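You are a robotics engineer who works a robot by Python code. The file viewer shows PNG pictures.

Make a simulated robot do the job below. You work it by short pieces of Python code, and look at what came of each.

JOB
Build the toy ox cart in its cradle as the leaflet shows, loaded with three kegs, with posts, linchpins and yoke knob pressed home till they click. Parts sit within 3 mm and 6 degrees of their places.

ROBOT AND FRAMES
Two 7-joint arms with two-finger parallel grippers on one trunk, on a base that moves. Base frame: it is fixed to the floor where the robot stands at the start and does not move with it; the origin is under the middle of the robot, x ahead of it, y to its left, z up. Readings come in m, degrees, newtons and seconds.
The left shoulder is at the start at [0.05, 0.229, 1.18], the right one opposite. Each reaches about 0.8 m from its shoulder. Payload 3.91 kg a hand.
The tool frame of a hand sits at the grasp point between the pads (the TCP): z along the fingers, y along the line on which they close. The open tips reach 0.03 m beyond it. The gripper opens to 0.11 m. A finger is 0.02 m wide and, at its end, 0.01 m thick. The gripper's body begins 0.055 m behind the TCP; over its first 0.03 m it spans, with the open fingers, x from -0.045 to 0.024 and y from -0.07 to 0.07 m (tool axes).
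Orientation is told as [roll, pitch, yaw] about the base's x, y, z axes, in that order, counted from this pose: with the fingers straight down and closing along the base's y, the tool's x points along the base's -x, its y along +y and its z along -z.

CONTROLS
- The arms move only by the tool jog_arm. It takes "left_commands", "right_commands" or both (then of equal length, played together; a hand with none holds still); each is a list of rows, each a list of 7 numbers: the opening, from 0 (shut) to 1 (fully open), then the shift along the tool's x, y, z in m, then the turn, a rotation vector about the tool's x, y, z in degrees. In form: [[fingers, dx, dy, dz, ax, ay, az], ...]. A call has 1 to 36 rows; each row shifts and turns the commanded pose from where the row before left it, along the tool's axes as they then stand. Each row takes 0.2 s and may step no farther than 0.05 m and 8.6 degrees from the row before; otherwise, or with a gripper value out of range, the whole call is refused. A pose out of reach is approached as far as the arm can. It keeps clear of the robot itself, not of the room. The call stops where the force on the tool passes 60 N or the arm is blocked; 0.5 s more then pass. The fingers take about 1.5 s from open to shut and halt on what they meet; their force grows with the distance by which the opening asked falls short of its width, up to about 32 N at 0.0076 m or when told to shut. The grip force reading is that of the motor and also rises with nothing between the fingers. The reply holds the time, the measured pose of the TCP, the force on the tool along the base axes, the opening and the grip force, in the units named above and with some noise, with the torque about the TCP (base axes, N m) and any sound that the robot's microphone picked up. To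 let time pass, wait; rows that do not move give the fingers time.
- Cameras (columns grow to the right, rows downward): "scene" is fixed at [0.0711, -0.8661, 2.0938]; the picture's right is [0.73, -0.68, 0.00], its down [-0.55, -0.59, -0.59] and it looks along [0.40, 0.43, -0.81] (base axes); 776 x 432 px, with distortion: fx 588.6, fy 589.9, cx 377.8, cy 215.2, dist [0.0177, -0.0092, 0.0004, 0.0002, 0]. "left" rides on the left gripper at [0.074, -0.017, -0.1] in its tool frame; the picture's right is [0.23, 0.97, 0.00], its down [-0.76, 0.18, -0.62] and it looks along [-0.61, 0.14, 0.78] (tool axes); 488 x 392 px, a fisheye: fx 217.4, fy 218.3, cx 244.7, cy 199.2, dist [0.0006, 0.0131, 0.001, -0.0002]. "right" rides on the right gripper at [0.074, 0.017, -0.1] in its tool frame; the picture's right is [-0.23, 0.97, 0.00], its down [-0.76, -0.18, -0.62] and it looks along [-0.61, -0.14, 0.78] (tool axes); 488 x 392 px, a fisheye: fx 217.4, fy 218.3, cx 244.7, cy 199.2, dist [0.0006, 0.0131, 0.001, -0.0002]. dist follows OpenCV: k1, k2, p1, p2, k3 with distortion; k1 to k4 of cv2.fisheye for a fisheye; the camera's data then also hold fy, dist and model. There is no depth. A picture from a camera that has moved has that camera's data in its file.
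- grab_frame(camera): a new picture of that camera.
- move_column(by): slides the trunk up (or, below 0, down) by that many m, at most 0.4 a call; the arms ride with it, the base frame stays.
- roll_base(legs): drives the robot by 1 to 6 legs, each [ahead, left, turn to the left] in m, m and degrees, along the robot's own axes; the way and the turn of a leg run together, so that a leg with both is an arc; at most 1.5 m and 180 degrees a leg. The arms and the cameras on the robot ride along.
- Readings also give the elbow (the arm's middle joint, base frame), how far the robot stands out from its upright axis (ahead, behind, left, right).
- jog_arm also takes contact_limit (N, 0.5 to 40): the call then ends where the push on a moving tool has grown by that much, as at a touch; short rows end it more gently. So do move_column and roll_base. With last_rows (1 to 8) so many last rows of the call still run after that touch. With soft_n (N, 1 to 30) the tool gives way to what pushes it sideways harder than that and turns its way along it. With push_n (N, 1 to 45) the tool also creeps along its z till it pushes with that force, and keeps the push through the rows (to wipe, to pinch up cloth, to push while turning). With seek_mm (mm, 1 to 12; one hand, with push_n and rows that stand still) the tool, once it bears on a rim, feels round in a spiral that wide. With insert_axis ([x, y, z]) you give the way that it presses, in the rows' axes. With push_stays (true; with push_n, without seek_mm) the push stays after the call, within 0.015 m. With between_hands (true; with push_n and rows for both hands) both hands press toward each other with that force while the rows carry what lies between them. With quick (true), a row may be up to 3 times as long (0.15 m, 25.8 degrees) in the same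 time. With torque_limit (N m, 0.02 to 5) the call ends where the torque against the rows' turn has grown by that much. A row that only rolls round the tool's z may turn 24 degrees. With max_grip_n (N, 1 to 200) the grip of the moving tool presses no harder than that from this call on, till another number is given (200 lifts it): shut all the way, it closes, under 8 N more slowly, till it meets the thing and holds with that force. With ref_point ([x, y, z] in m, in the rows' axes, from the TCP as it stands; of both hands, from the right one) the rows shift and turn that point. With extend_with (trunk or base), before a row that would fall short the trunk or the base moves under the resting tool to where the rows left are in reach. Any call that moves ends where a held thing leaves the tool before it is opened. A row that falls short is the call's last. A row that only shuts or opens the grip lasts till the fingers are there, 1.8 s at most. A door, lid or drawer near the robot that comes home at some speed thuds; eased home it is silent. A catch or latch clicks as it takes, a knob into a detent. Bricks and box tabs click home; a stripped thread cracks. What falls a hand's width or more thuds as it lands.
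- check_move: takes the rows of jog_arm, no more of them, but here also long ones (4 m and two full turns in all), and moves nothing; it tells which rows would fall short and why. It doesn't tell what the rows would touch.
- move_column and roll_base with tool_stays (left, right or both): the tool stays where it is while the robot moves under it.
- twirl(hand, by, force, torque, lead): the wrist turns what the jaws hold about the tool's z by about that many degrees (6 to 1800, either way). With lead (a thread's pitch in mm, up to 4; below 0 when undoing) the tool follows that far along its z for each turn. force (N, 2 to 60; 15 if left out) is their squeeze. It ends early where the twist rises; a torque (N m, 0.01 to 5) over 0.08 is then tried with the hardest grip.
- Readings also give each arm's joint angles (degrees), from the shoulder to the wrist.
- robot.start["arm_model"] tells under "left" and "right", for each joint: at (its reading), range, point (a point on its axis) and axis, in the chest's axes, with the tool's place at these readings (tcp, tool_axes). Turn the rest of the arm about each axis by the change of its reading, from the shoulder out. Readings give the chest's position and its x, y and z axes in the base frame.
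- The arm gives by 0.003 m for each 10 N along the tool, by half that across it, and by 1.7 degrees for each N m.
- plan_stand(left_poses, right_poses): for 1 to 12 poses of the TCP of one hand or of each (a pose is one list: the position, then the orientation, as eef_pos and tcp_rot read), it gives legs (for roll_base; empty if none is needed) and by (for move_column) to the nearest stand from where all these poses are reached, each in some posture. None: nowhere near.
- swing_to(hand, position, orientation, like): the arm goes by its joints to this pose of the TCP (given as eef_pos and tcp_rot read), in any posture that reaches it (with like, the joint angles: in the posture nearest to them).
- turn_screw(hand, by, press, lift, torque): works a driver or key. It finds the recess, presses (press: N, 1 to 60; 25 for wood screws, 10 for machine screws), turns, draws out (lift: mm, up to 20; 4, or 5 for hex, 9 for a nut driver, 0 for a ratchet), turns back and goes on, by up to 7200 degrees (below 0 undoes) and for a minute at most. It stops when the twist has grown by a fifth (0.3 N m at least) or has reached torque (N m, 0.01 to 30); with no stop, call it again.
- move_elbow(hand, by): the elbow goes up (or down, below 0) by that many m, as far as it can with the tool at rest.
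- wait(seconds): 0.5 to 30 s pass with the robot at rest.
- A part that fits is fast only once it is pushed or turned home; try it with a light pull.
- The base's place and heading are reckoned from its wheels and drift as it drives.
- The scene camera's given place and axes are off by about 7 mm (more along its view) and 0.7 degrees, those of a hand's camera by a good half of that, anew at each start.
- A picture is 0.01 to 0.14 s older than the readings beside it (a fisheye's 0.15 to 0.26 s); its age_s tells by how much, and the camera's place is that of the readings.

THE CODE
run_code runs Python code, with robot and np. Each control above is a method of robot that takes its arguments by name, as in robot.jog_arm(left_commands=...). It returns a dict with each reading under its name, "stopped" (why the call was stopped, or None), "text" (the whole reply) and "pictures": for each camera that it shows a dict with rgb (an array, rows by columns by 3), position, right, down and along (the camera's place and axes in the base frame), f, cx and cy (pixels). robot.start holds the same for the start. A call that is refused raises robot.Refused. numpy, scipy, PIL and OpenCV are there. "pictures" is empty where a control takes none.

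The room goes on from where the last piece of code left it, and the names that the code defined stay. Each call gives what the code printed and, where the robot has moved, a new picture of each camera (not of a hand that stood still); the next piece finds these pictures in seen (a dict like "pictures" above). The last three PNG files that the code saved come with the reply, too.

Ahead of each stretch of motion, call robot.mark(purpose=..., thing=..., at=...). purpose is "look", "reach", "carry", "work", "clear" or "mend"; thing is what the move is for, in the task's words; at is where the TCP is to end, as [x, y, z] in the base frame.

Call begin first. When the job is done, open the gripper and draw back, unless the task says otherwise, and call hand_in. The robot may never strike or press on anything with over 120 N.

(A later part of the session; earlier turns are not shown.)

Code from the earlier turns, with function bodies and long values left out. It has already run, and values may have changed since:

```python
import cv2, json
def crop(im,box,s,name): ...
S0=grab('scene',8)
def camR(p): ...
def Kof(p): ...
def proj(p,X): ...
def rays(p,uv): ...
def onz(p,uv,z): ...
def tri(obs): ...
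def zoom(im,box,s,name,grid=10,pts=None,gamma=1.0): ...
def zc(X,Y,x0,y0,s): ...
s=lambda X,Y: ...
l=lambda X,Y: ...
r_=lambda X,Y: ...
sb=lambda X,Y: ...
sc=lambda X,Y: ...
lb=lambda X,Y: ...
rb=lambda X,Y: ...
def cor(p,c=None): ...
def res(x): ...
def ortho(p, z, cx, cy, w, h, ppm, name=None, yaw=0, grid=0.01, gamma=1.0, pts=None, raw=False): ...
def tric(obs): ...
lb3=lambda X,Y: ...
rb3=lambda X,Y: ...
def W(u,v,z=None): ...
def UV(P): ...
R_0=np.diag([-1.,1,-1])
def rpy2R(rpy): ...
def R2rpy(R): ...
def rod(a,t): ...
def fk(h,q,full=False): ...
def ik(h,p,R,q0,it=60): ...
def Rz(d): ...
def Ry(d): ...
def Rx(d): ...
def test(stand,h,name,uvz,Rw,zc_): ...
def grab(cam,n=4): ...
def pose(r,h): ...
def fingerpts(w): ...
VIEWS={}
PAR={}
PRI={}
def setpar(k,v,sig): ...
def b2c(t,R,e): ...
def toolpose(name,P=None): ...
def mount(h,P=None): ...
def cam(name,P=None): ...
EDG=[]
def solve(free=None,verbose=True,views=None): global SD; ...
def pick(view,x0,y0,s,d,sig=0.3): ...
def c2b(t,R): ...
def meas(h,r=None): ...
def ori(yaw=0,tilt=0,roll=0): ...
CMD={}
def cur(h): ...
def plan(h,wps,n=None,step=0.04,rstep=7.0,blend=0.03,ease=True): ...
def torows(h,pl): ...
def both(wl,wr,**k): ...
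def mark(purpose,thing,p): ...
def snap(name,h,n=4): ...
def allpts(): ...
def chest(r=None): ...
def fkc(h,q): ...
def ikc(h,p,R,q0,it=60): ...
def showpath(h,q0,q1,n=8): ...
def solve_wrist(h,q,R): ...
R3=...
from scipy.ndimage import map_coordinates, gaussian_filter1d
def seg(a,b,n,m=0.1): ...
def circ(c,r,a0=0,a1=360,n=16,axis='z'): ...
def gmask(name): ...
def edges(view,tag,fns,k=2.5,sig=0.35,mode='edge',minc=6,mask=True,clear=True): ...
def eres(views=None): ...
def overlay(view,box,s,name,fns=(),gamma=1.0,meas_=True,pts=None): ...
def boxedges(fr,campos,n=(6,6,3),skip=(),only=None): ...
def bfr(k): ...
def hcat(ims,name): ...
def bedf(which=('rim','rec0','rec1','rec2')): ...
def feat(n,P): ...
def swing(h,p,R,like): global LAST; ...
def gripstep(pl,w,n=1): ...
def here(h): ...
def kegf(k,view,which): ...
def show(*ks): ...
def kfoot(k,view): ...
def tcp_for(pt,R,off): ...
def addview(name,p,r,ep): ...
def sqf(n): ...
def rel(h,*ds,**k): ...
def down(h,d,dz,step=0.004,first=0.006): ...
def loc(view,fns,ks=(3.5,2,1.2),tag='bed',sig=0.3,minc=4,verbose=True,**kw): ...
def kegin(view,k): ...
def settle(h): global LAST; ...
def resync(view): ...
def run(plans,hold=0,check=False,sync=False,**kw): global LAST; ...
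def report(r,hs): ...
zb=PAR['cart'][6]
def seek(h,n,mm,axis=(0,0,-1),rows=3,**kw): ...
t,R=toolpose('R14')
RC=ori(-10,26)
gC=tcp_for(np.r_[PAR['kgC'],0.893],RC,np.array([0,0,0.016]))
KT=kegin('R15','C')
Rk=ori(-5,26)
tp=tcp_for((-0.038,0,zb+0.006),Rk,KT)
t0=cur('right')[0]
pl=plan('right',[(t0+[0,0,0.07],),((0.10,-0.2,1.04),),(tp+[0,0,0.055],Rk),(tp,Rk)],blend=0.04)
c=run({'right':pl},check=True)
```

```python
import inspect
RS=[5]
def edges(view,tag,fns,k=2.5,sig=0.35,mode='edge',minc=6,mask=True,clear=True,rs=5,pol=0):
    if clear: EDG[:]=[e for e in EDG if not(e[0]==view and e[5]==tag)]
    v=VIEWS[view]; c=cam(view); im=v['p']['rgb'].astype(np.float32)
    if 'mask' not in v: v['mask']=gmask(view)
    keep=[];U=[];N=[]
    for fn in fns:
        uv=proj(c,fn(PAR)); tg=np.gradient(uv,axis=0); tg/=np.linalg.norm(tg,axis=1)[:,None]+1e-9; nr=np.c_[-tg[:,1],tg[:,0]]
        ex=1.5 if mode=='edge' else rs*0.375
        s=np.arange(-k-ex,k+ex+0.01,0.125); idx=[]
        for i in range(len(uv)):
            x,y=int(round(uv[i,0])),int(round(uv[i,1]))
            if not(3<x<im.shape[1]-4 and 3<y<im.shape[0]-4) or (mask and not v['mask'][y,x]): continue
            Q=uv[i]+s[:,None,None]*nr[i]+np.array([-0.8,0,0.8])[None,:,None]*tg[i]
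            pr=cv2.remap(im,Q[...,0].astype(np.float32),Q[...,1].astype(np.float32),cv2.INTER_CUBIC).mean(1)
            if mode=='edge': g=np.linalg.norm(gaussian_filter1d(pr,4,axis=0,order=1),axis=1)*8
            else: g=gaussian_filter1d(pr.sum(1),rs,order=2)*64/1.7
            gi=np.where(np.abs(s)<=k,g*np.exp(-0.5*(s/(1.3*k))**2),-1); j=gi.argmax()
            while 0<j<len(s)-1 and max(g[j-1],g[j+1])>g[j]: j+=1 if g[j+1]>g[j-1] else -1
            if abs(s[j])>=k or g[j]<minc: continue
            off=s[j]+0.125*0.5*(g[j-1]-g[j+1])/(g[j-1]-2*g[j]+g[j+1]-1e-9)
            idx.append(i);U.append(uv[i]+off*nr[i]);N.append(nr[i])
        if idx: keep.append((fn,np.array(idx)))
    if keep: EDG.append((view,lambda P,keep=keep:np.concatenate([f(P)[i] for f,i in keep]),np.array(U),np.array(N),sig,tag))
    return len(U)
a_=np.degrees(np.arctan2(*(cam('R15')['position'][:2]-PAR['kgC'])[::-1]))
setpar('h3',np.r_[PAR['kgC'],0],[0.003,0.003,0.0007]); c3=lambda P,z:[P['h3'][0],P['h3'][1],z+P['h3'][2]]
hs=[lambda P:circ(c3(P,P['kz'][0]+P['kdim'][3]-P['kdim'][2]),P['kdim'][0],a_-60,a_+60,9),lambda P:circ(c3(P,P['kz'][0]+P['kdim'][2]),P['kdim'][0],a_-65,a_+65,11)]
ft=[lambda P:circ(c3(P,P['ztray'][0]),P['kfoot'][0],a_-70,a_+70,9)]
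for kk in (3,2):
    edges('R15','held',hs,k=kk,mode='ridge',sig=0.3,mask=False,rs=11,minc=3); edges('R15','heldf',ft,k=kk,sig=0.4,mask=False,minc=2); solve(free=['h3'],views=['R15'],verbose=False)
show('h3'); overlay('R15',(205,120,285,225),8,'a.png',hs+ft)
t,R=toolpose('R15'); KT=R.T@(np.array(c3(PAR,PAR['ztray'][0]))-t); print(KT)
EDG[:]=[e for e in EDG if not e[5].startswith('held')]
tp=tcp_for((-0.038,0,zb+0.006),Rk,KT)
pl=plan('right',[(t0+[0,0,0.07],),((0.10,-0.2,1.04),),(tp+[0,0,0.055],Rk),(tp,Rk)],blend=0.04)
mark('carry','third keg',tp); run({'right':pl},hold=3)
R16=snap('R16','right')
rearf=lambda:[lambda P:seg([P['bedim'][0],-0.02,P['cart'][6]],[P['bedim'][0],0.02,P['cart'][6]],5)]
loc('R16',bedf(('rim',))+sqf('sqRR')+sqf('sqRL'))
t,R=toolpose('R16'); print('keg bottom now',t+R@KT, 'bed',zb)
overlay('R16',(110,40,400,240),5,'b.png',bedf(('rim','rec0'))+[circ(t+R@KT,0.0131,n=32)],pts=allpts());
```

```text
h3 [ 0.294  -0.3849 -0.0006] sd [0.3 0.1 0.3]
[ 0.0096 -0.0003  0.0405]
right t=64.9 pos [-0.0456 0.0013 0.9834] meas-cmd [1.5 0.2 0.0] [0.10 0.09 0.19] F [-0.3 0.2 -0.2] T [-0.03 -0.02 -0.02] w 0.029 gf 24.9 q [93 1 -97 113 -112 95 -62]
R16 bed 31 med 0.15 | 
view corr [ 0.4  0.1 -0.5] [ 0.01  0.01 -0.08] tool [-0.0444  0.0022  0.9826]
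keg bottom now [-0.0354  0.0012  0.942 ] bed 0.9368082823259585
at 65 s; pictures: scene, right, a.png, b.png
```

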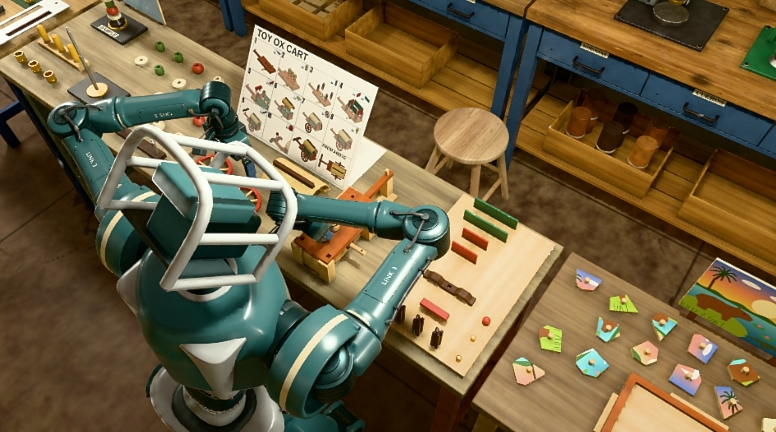

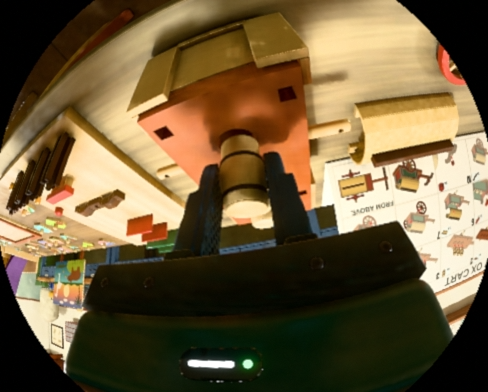

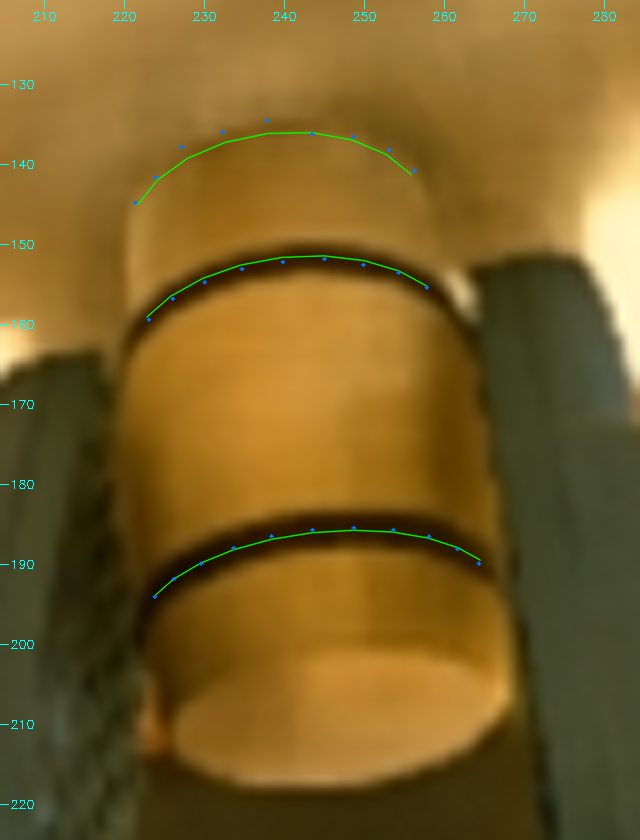

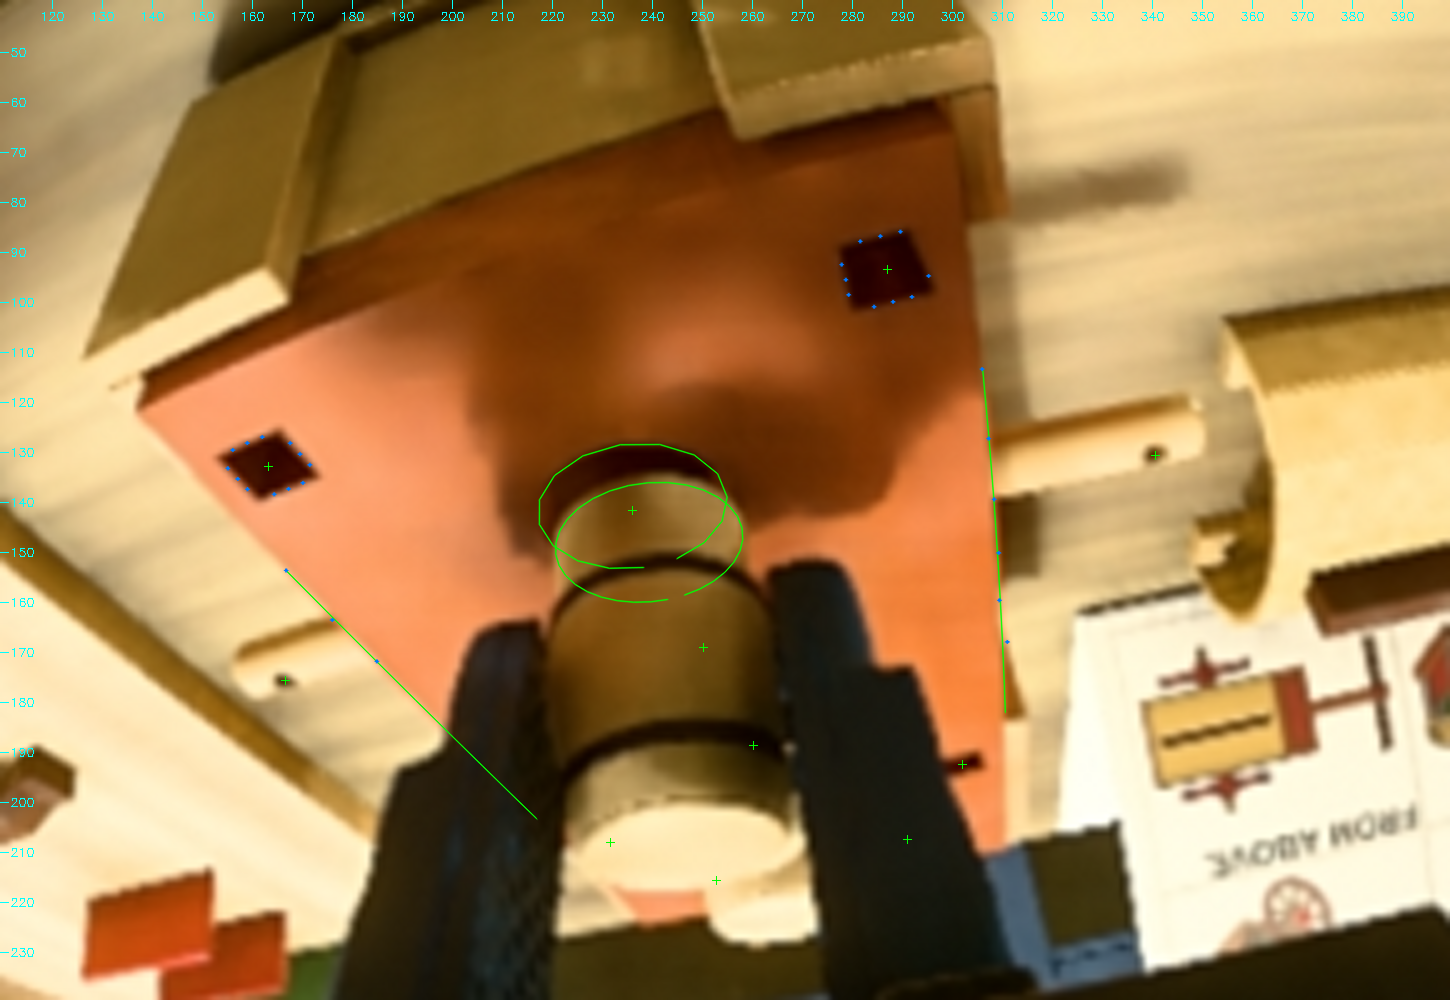

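```python
resync('R16')
run({'right':down('right',(-0.0025,-0.0012),0.0165,step=0.002,first=0.0005)},contact_limit=4); settle('right')
R17=snap('R17','right')
loc('R17',bedf(('rim',))+sqf('sqRR')+sqf('sqRL'))
t,R=toolpose('R17'); print('keg bottom now',t+R@KT, 'bed',zb)
overlay('R17',(170,90,330,240),5,'b.png',bedf(('rec0',)),gamma=0.7);
```

```text
right t=67.5 pos [-0.0488 -0.0002 0.9693] meas-cmd [-1.9 -1.2 3.2] [-0.09 0.01 0.20] F [1.0 0.3 0.9] T [-0.03 -0.04 0.02] w 0.029 gf 25.2 q [92 1 -99 113 -114 94 -61]
   ["stopped in row 9 (right hand): the force on the tool changed by as much as was asked; the commanded pose now lies on the row's line, as far along as the tool got"]
right t=68.0 pos [-0.0488 -0.0002 0.9693] meas-cmd [0.0 0.0 0.0] [-0.09 0.01 0.20] F [0.7 0.0 1.6] T [-0.02 -0.04 -0.01] w 0.029 gf 25.3 q [92 1 -98 113 -114 94 -61]
R17 bed 29 med 0.19 | 
view corr [ 1.5 -0.3 -0.7] [ 0.1  -0.01 -0.01] tool [-0.0464  0.0004  0.9675]
keg bottom now [-0.0373 -0.0006  0.927 ] bed 0.9368082823259585
at 68 s; pictures: scene, right, b.png
```

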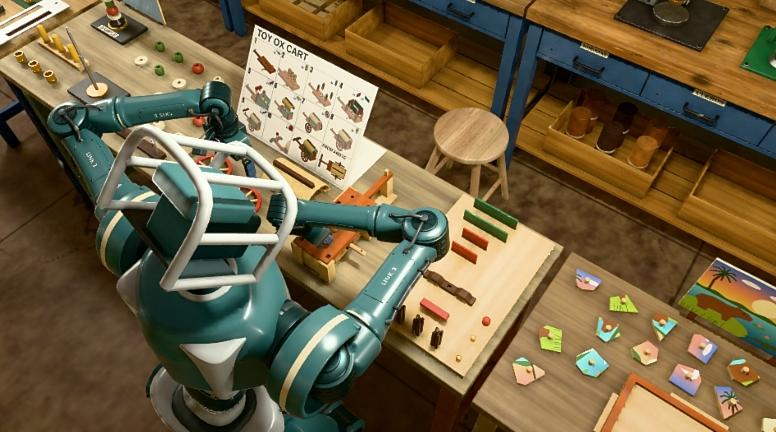

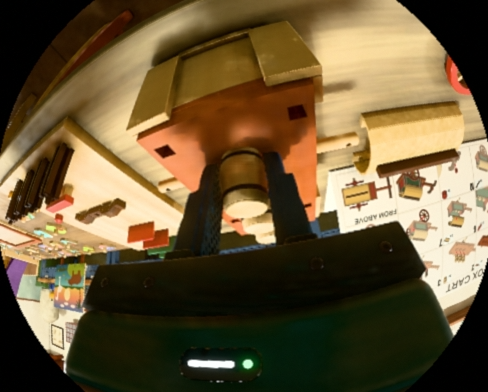

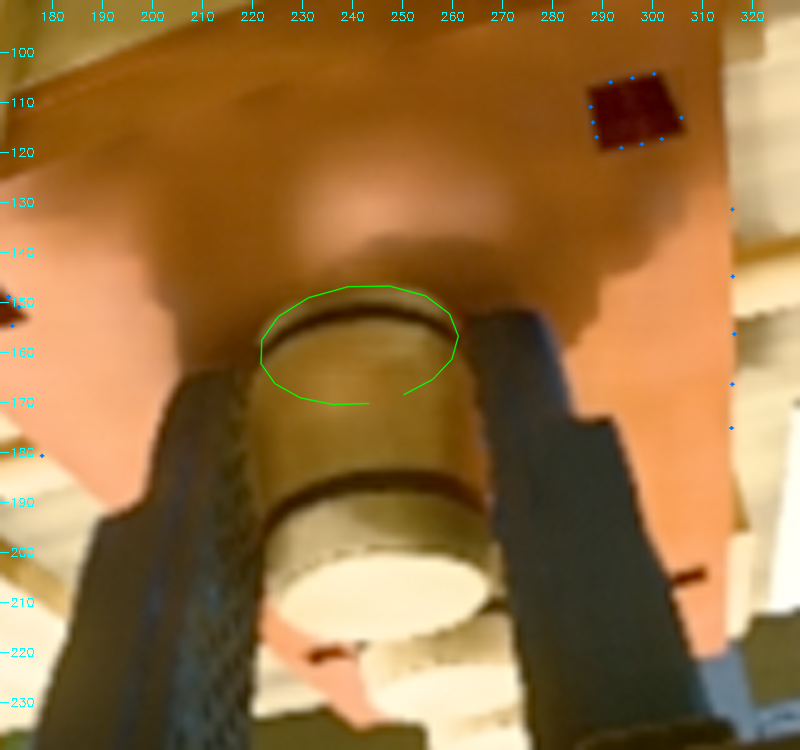

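```python
resync('R17'); t0,R0_=cur('right')
mark('clear','third keg',t0+[0,0,0.06])
run({'right':gripstep(here('right'),0.046)[1:]})
pre=np.array([-0.069,-0.198,0.985])
pl=plan('right',[(t0+[-0.005,0,0.07],),((-0.06,-0.12,1.04),ori(0,5),0.04),(pre,ori(0,0),0.036)],blend=0.04)
c=run({'right':pl},check=True)
if 'every row' in c['text']:
    mark('reach','first post',pre); run({'right':pl},hold=3)
    R18=snap('R18','right'); S4=snap('S4','scene')
    zoom(R18,(60,60,330,260),5,'a.png',10,gamma=0.6)
    zoom(R3,(310,20,440,75),10,'b.png',10,gamma=0.6)
    zoom(S0,(368,282,450,355),12,'c.png',10,gamma=0.6)
```

```text
right t=68.7 pos [-0.0485 -0.0008 0.9674] meas-cmd [-2.1 -1.2 -0.1] [-0.09 0.01 0.20] F [0.6 -0.2 0.5] T [0.04 -0.02 0.01] w 0.0458 gf 0.0 q [92 1 -99 113 -114 94 -61]
10 rows: every row is in reach
right t=71.3 pos [-0.0698 -0.1982 0.9850] meas-cmd [-0.8 -0.2 0.0] [-0.00 0.10 0.24] F [0.3 -0.2 -0.5] T [-0.03 -0.02 0.00] w 0.0366 gf 0.0 q [86 46 -86 131 -91 93 -94]
at 71 s; pictures: scene, right, a.png, b.png, c.png
```

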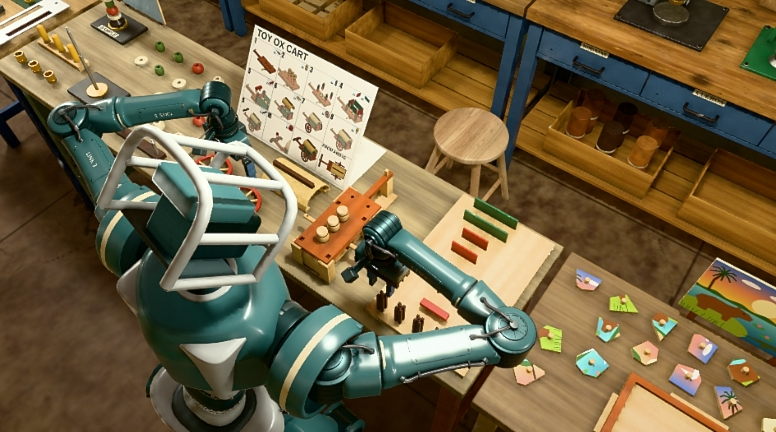

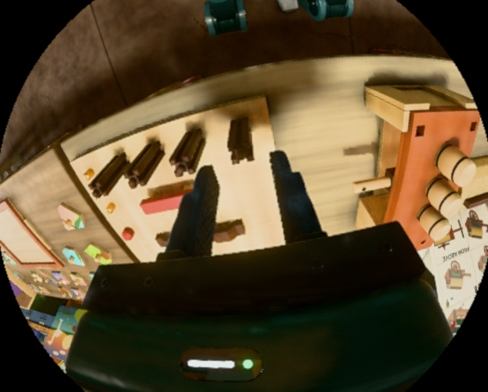

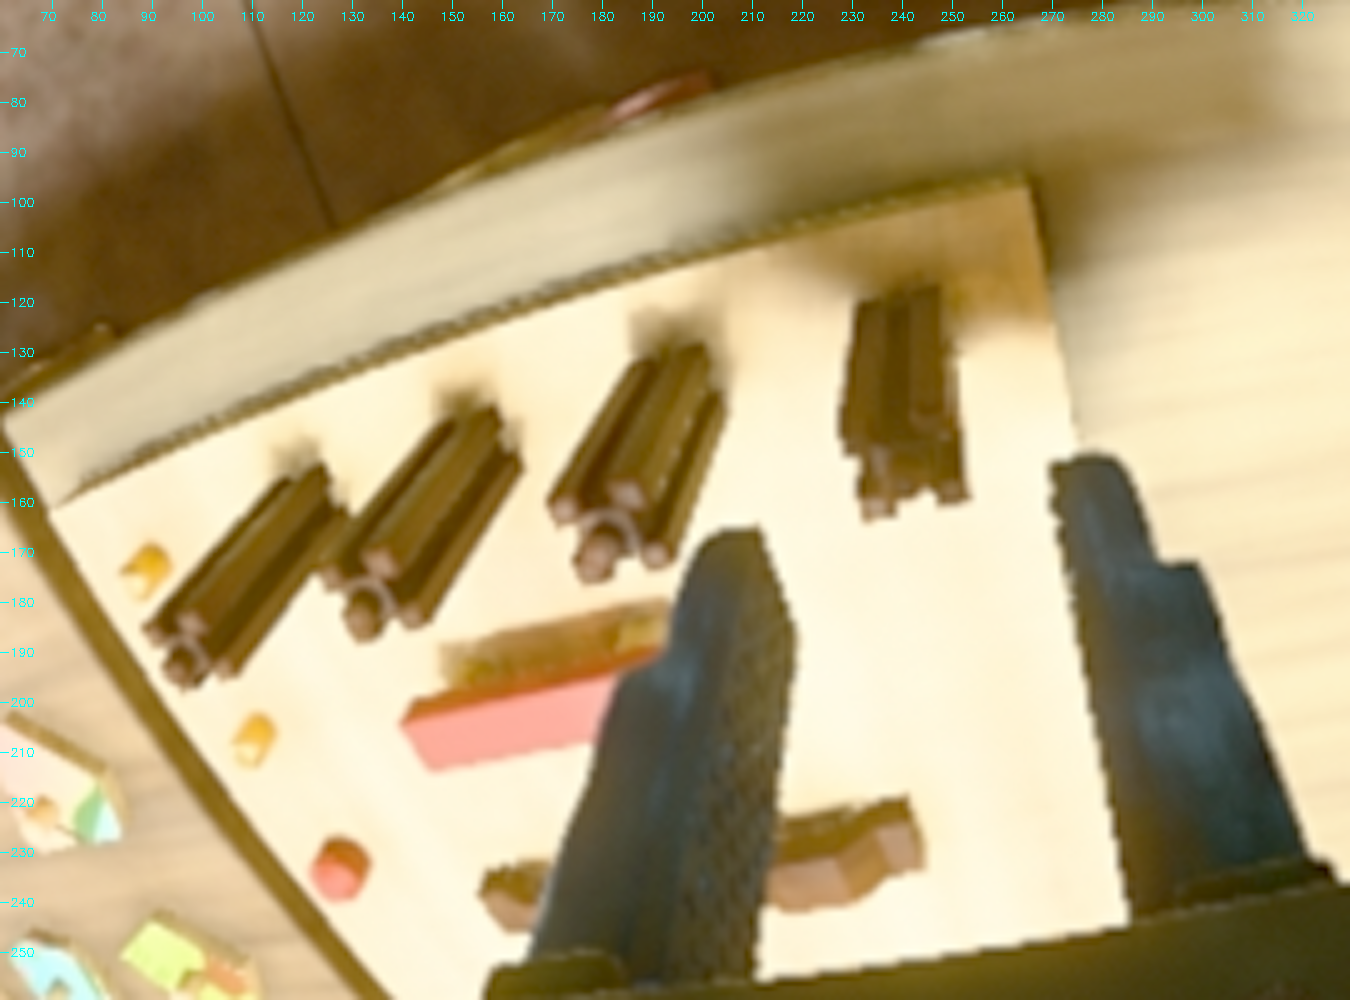

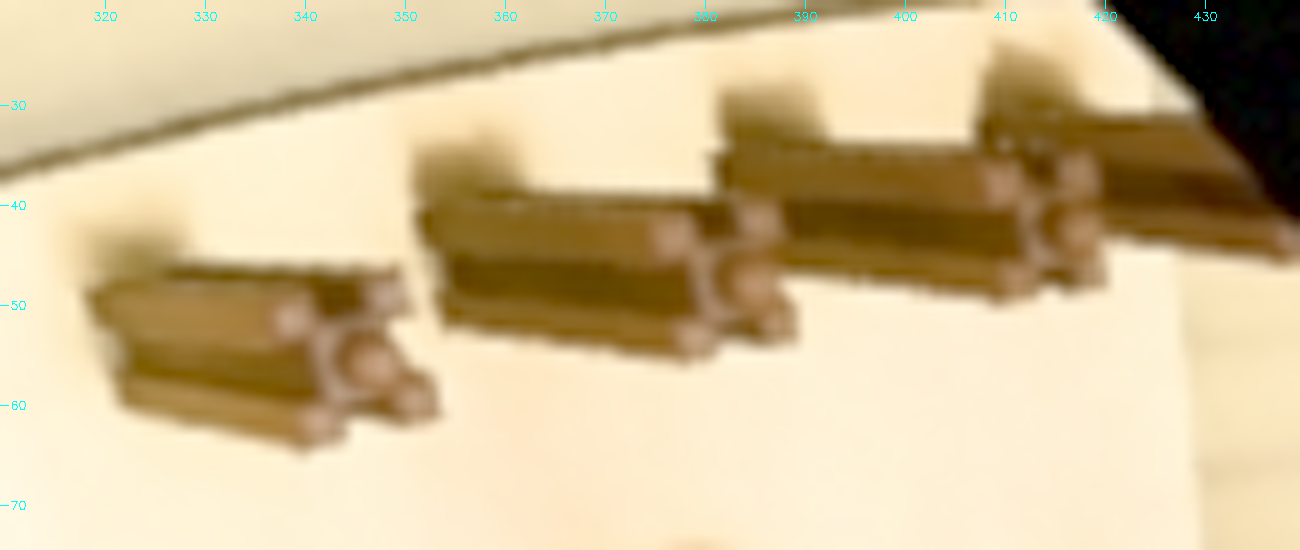

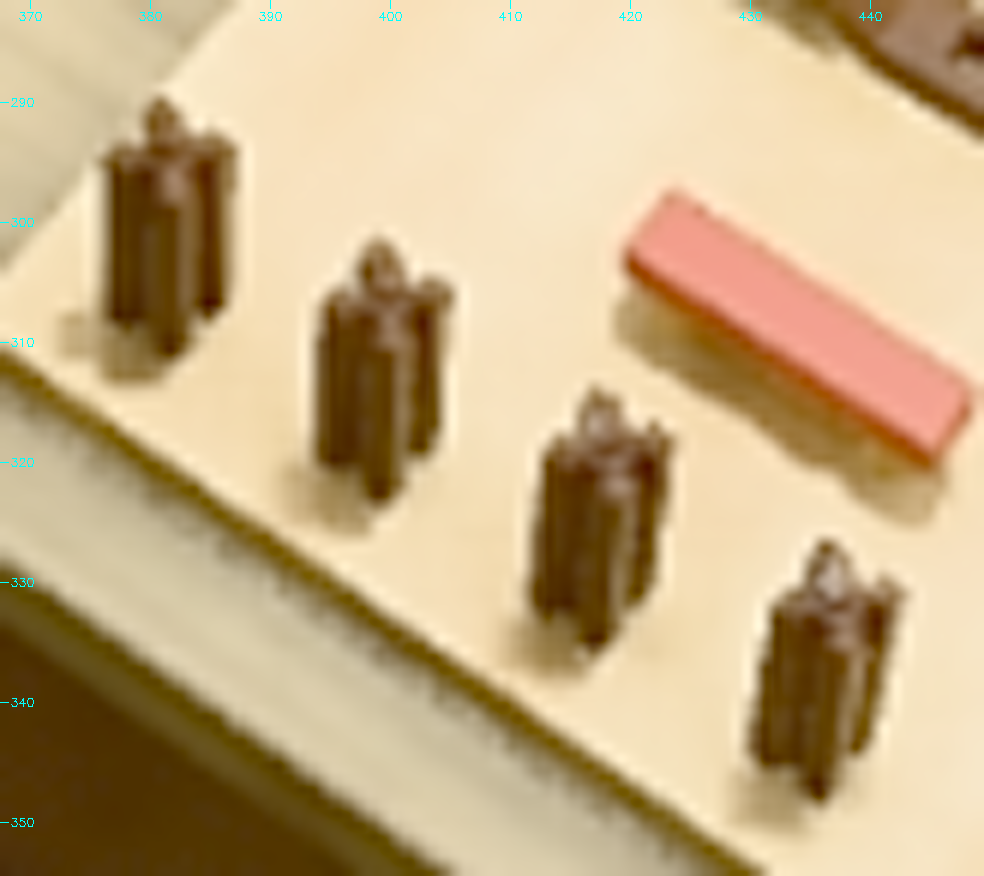

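```python
setpar('pdim',[0.0062,0.927,0.937,0.009,0.877],[0.002,0.01,0.01,0.002,0.01]) # rib centre, z rib top, z pin top, half size, z body bottom
for i in range(4): setpar('po%d'%i,[-0.069,-0.198-0.0495*i,0],[0.005,0.005,0.03])
_feat2=feat
SG={'n':-1,'f':1,'r':-1,'l':1}
def feat(n,P):
    if n.startswith('po') and '.' in n:
        k,c=n.split('.'); u,v,y=P[k]; a,zt,zp,s,z0=P['pdim']
        if c=='pin': return np.array([u,v,zp])
        if c[0]=='b': return np.array([u,v,z0])+Rz(np.degrees(y))@np.array([SG[c[1]]*s,SG[c[2]]*s,0])
        return np.array([u,v,zt])+Rz(np.degrees(y))@np.array([SG[c[0]]*a,SG[c[1]]*a,0])
    return _feat2(n,P)
pick('R18',60,60,5,{'po1.nr':(563,510),'po1.nl':(627,492),'po1.fl':(657,555),'po1.pin':(594,567),'po2.nr':(331,579),'po2.nl':(381,560),'po2.fl':(413,619),'po2.pin':(363,626),'po3.nr':(153,634),'po3.nl':(190,621),'po3.fl':(226,668),'po0.fr':(877,508),'po0.fl':(952,491),
  'po0.bnl':(940,283),'po0.bnr':(853,301),'po1.bnl':(706,342),'po2.bnl':(497,404),'po3.bnl':(323,463),'po2.bfl':(524,465),'knob':(341,868),'pin1':(146,570),'pin2':(254,740)},0.6)
pick('R3',310,20,10,{'po3.nr':(292,318),'po3.nl':(387,295),'po3.fr':(318,424),'po3.fl':(414,400),'po3.pin':(372,365),'po2.nr':(673,236),'po2.nl':(760,219),'po2.fr':(692,337),'po2.fl':(776,320),'po2.pin':(752,287),'po1.nr':(1002,182),'po1.nl':(1078,172),'po1.fr':(1017,280),'po1.pin':(1080,230),'po3.bnr':(86,290),'po3.bfr':(118,405),'po2.bfr':(441,323)},0.6)
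pick('S0',368,282,12,{'po0.bnr':(172,362),'po1.bnr':(381,510),'po2.bnr':(594,657),'po3.bnr':(819,805),'po0.nl':(120,157),'po0.fr':(218,148),'po1.fr':(434,290),'po3.fr':(888,588)},0.5)
edges('R18','bed',sqf('sqRR')+bedf(('rimR',)),k=2.5,sig=0.5)
solve(free=['view_R18','pdim','po0','po1','po2','po3','pt_knob','pt_pin1','pt_pin2'],views=['R18','R3','S0','R0','R1','L1','L0'],verbose=False)
show('view_R18','pdim','po0','po1','po2','po3','pt_knob','pt_pin1','pt_pin2'); print(toolpose('R18')[0],cur('right')[0])
def postwire(c,R,z0,z1,s):
    out=[]
    for a,b in ((1,1),(1,-1),(-1,-1),(-1,1)): out.append(c+seg([a*s,b*s,z0],[a*s,b*s,z1],5,0)@R.T)
    for z in (z0,z1): out.append(c+np.array([[s,s,z],[s,-s,z],[-s,-s,z],[-s,s,z],[s,s,z]])@R.T)
    return out
pw=lambda i:postwire(np.r_[PAR['po%d'%i][:2],0],Rz(np.degrees(PAR['po%d'%i][2])),PAR['pdim'][4],PAR['pdim'][1],PAR['pdim'][3])
overlay('R18',(80,100,265,210),7,'a.png',sum([pw(i) for i in range(4)],[]),gamma=0.6,pts=[feat('po%d.pin'%i,PAR) for i in range(4)])
zoom(R16,(0,125,110,230),10,'b.png',gamma=0.5);
```

```text
view_R18 [-0.0003  0.0009  0.0005  0.0023 -0.0004 -0.0027] sd [0.2 0.4 0.4 1.4 1.6 1.1]
pdim [0.0062 0.9299 0.9374 0.0084 0.8668] sd [0.1 0.6 0.7 0.2 0.9]
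po0 [-0.0697 -0.1994  0.0012] sd [ 0.4  0.4 20. ]
po1 [-0.0697 -0.2498 -0.0078] sd [ 0.3  0.4 20.1]
po2 [-0.0696 -0.2996 -0.0053] sd [ 0.3  0.4 18.9]
po3 [-0.0698 -0.3498  0.0005] sd [ 0.2  0.3 19.2]
pt_knob [ 0.0442 -0.4121  0.8738] sd [0.8 0.6 1.2]
pt_pin1 [-0.0695 -0.4098  0.8726] sd [0.6 0.6 1.2]
pt_pin2 [-0.0093 -0.4099  0.8729] sd [0.7 0.6 1.2]
[-0.0699 -0.1974  0.985 ] [-0.069 -0.198  0.985]
at 71 s; pictures: a.png, b.png
```

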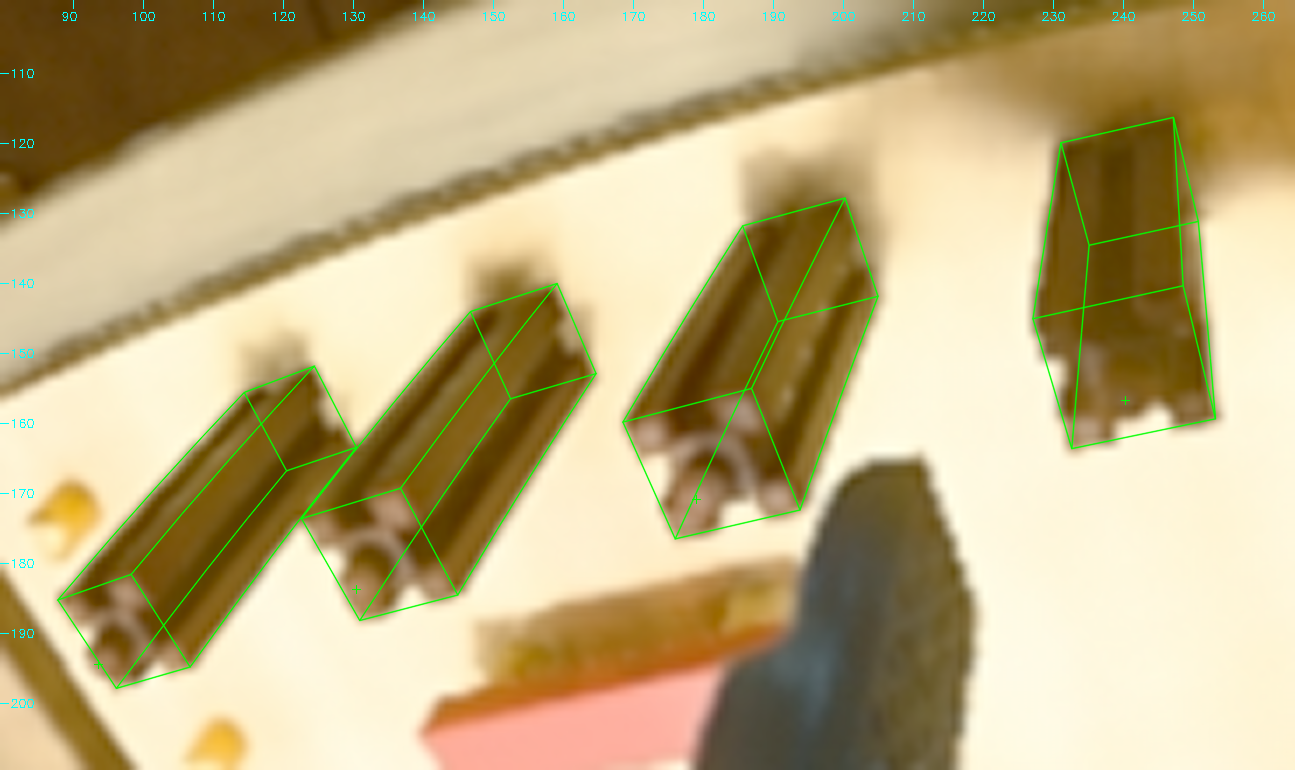

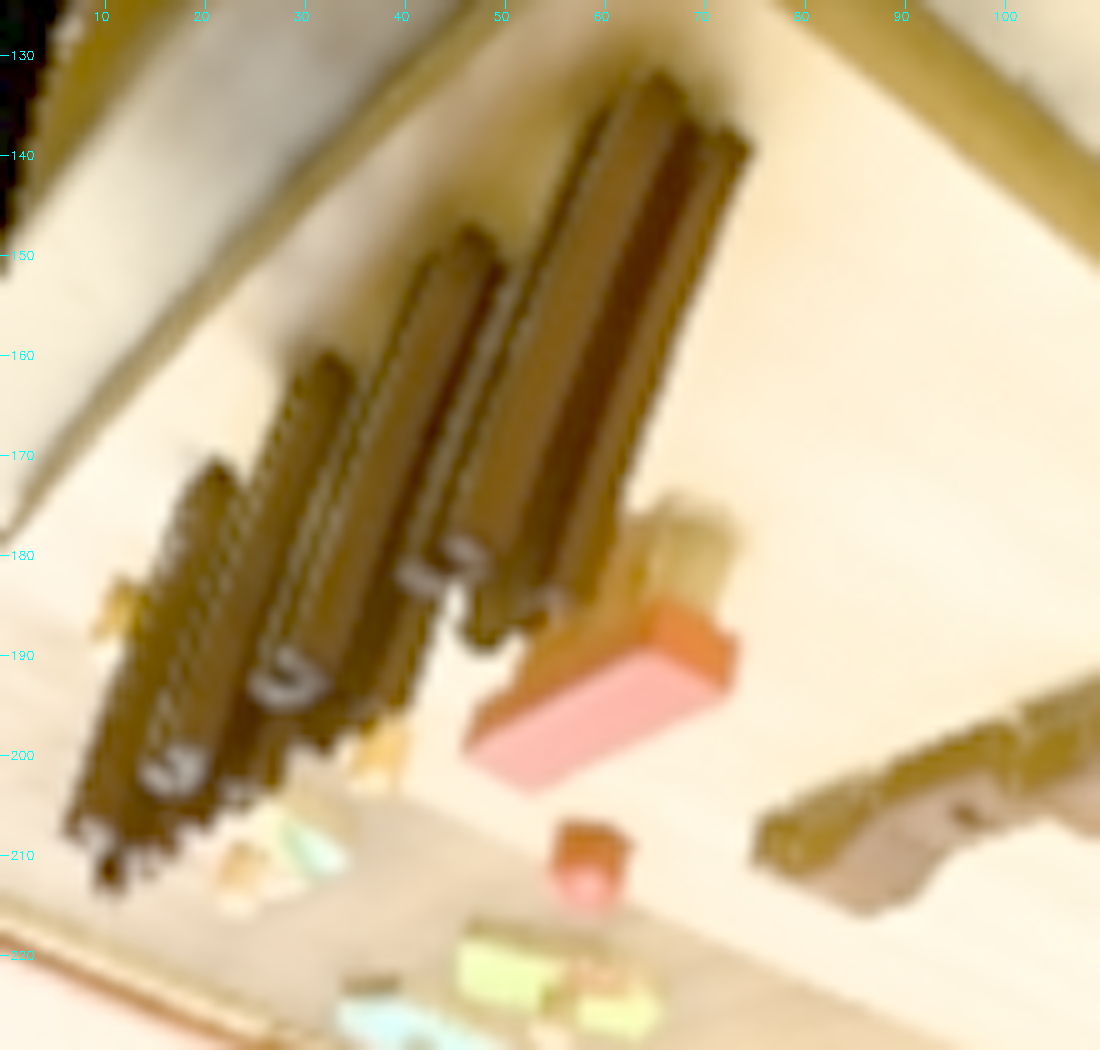

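```python
resync('R18'); g=np.r_[PAR['po0'][:2],0.92]
mark('reach','first post',g)
pl=plan('right',[(g+[0,0,0.045],ori(0),0.034),(g,ori(0),0.034)],step=0.02)
run({'right':gripstep(pl,0.0)},hold=2,max_grip_n=200)
R19=snap('R19','right')
def postsil(i,view):
    fr=lambda P:(np.r_[P['po%d'%i][:2],(P['pdim'][4]+P['pdim'][1]-0.004)/2],Rz(np.degrees(P['po%d'%i][2])),np.array([P['pdim'][3],P['pdim'][3],(P['pdim'][1]-0.004-P['pdim'][4])/2]))
    return boxedges(fr,cam(view)['position'],(0,0,7),only='sil')
overlay('R19',(40,70,330,260),5,'a.png',sum([pw(i) for i in range(4)],[]),gamma=0.6,pts=[feat('po%d.pin'%i,PAR) for i in range(4)]);
```

```text
right t=73.9 pos [-0.0695 -0.2000 0.9217] meas-cmd [0.2 -0.6 1.7] [-0.00 0.10 0.24] F [-0.1 -0.3 0.1] T [0.01 0.01 0.02] w 0.0177 gf 31.9 q [78 46 -92 130 -103 88 -95]
at 74 s; pictures: scene, right, a.png
```

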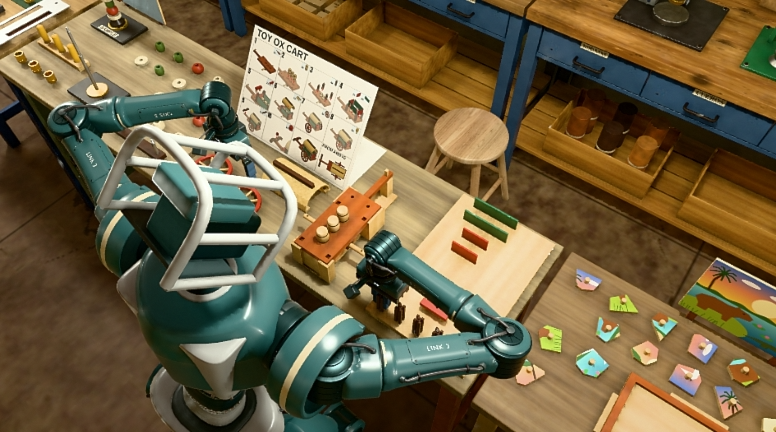

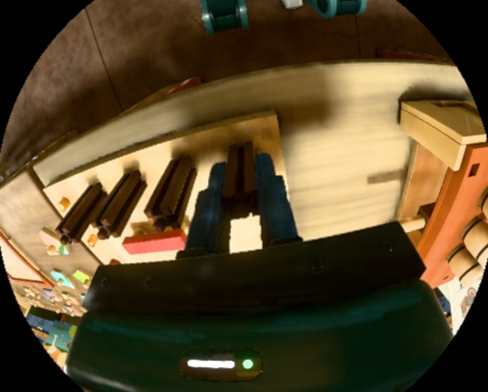

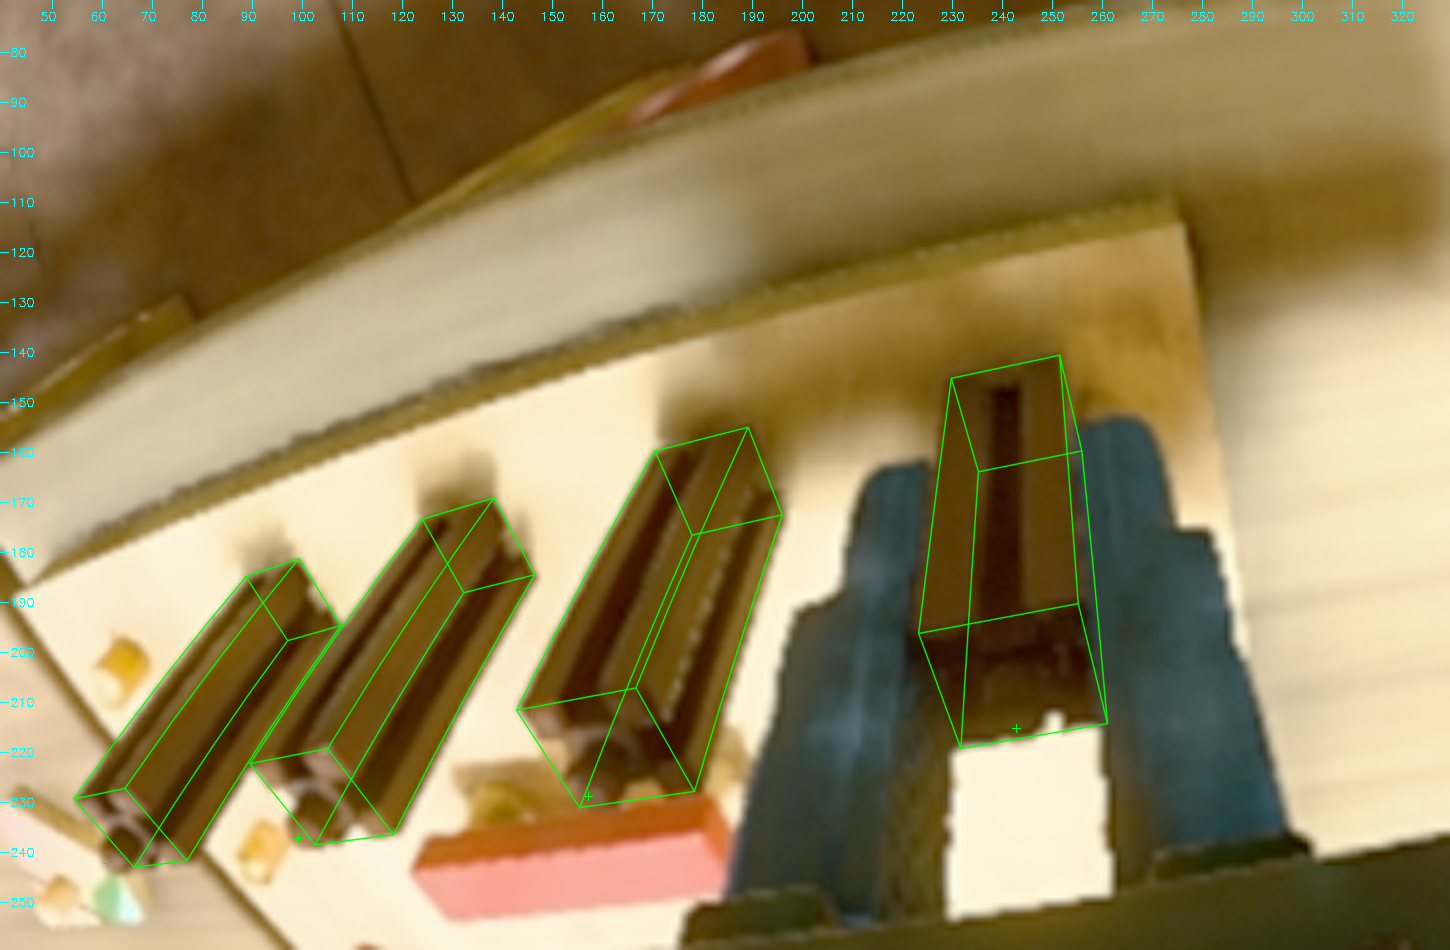

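```python
# tray edges as extra references
setpar('tray',[-0.0945,-0.1694,-0.435],0.003)
def trayf(v0=-0.18,v1=-0.42,left=True,u0=-0.08,u1=0.03):
    out=[lambda P:seg([P['tray'][0],v0,P['ztray'][0]],[P['tray'][0],v1,P['ztray'][0]],12,0)]
    if left: out.append(lambda P:seg([u0,P['tray'][1],P['ztray'][0]],[u1,P['tray'][1],P['ztray'][0]],8,0))
    return out
def postbot(i): return [lambda P:seg(feat('po%d.bnr'%i,P),feat('po%d.bnl'%i,P),4,0.1)[[0,3]]]
pick('R19',40,70,5,{'po1.bnl':(748,427),'po1.bfl':(783,515),'po2.bnl':(493,497),'po2.bfl':(535,574),'po3.bnl':(299,559),'pin1':(123,670),'pin2':(263,852)},0.6)
for k in (2,1.5):
    for v,ids in (('R18',(0,1,2,3)),('R19',(1,2,3)),('R3',(1,2,3))):
        edges(v,'posts',sum([postsil(i,v) for i in ids],[]),k=k,sig=0.5,minc=15)
    edges('R18','tray',trayf(),k=k,sig=0.5);edges('R19','tray',trayf(u1=-0.06),k=k,sig=0.5);edges('R3','tray',trayf(-0.25,-0.42,left=False),k=k,sig=0.5)
    solve(free=['view_R18','view_R19','pdim','po0','po1','po2','po3','pt_pin1','pt_pin2','tray'],views=['R18','R19','R3','S0','R0','R1','L1','L0'],verbose=False)
show('view_R18','view_R19','pdim','po0','po1','po2','po3','tray'); eres(['R18','R19','R3'])
def heldpost(view,name='a.png'):
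    t,R=toolpose(view); z=t[2]-PAR['ztray'][0]
    setpar('hp',[0,0],[0.003,0.001])
    def bot(P):
        t,R=toolpose(view,P); return t+seg([P['hp'][0]+0.009,P['hp'][1]-0.0075,z],[P['hp'][0]+0.009,P['hp'][1]+0.0075,z],8,0)[[0,1,2,5,6,7]]@R.T
    def side(sg):
        def f(P):
            t,R=toolpose(view,P); return t+seg([P['hp'][0]+0.009,P['hp'][1]+sg*0.0088,z-0.002],[P['hp'][0]+0.009,P['hp'][1]+sg*0.0088,z-0.018],5,0)@R.T
        return f
    for k in (3,1.5):
        edges(view,'held',[bot,side(1),side(-1)],k=k,mask=False,minc=3); solve(free=['hp'],views=[view],verbose=False)
    overlay(view,(210,125,275,190),10,name,[bot,side(1),side(-1)],gamma=0.6); EDG[:]=[e for e in EDG if e[5]!='held']
    o=np.r_[PAR['hp'],z]; print('post shoulder in tool',o); return o
PT=heldpost('R19'); t,R=toolpose('R19'); print('from the tray fit',R.T@(np.r_[PAR['po0'][:2],PAR['ztray']]-t))
resync('R19'); t0=cur('right')[0]; Rp=ori(0)
tp=tcp_for((0.0679,0.0409,zb+0.017),Rp,PT)
pl=plan('right',[(t0+[0,0,0.03],)],step=0.015)
CM=CMD['right']; CMD['right']=c2b(pl[-1][0],pl[-1][1]); pl+=plan('right',[(t0+[0,0.01,0.13],),((0.04,-0.02,1.065),),(tp+[0,0,0.05],),(tp,)],blend=0.04); CMD['right']=CM
pl=plan('right',[(t0+[0,0,0.09],),((0.0,-0.10,1.065),),(tp+[0,0,0.055],),(tp,)],blend=0.04)
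c=run({'right':pl},check=True); print(np.round([p[0] for p in pl],3))
```

```text
view_R18 [-0.0004  0.0008  0.0006  0.0023  0.0006 -0.0026] sd [0.2 0.4 0.3 1.3 1.5 0.9]
view_R19 [-0.0005  0.      0.0004  0.0005 -0.0004 -0.0005] sd [0.2 0.4 0.6 1.6 1.7 1.1]
pdim [0.0062 0.9299 0.9374 0.0087 0.8672] sd [0.1 0.4 0.7 0.  0.5]
po0 [-0.0698 -0.1996 -0.0024] sd [ 0.3  0.3 14.9]
po1 [-0.0697 -0.2497  0.0026] sd [ 0.1  0.3 14.1]
po2 [-0.0697 -0.2996 -0.0037] sd [ 0.1  0.3 13.3]
po3 [-0.0696 -0.3498  0.0016] sd [ 0.1  0.3 13.3]
tray [-0.0951 -0.1695 -0.435 ] sd [0.1 0.4 3. ]
R3 boards 18 med 0.19 | R18 bed 18 med 0.18 | R18 posts 53 med 0.08 | R19 posts 28 med 0.11 | R3 posts 41 med 0.07 | R18 tray 15 med 0.12 | R19 tray 20 med 0.08 | R3 tray 12 med 0.10 | 
post shoulder in tool [-0.0007 -0.0002  0.0541]
from the tray fit [-0.0008 -0.0003  0.0541]
14 rows: every row is in reach
[[-0.07  -0.199  0.934]
 [-0.07  -0.199  0.958]
 [-0.069 -0.197  0.993]
 [-0.058 -0.182  1.019]
 [-0.04  -0.156  1.035]
 [-0.02  -0.128  1.05 ]
 [-0.001 -0.099  1.061]
 [ 0.016 -0.067  1.064]
 [ 0.032 -0.034  1.064]
 [ 0.048 -0.     1.064]
 [ 0.062  0.03   1.06 ]
 [ 0.067  0.041  1.04 ]
 [ 0.067  0.041  1.019]
 [ 0.067  0.041  1.008]]
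at 74 s; pictures: scene, a.png
```

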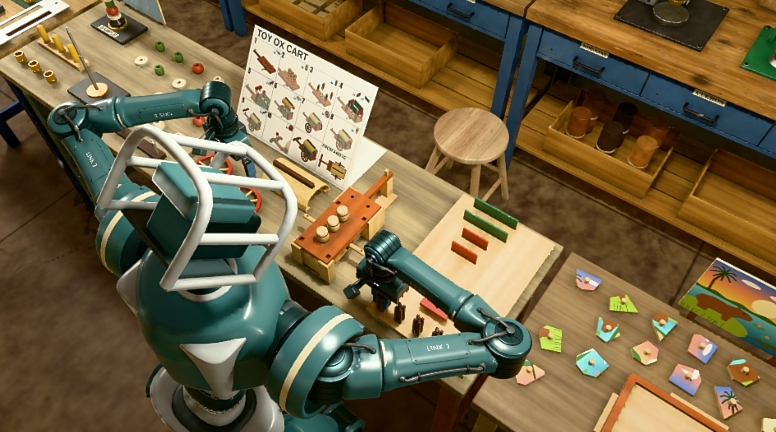

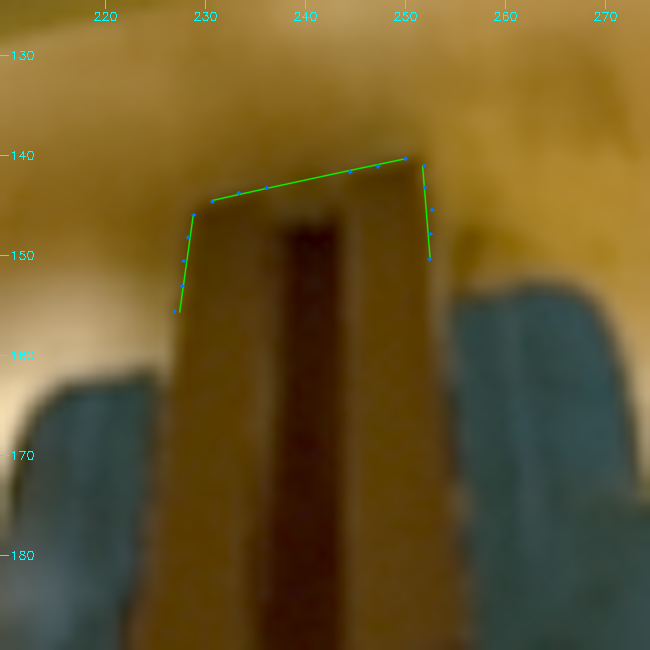

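```python
tp=tcp_for((0.0679,0.0409,zb+0.018),Rp,PT)
pl=plan('right',[(t0+[0,0,0.09],),((0.0,-0.10,1.07),),(tp+[0,0,0.058],),(tp,)],blend=0.04)
mark('carry','first post',tp); run({'right':pl},hold=3)
R20=snap('R20','right')
def heldwire(view,PT):
    t,R=toolpose(view); Rv=R@R_0.T
    return postwire(t+R@PT,Rv,0,0.063,0.009)[4:5]+postwire(t+R@PT,Rv,-0.011,0,0.0046)
overlay('R20',(80,0,340,230),5.5,'a.png',bedf(('rim',))+sum([sqf(n) for n in ('sqFL','sqFR','sqRL','sqRR')],[])+heldwire('R20',PT),pts=allpts(),gamma=0.8);
```

```text
right t=77.4 pos [0.0677 0.0398 1.0084] meas-cmd [0.4 -1.2 -0.5] [-0.00 0.10 0.24] F [0.2 0.3 -0.6] T [-0.01 -0.02 0.00] w 0.0177 gf 31.9 q [90 -5 -87 68 -91 93 -107]
at 77 s; pictures: scene, right, a.png
```

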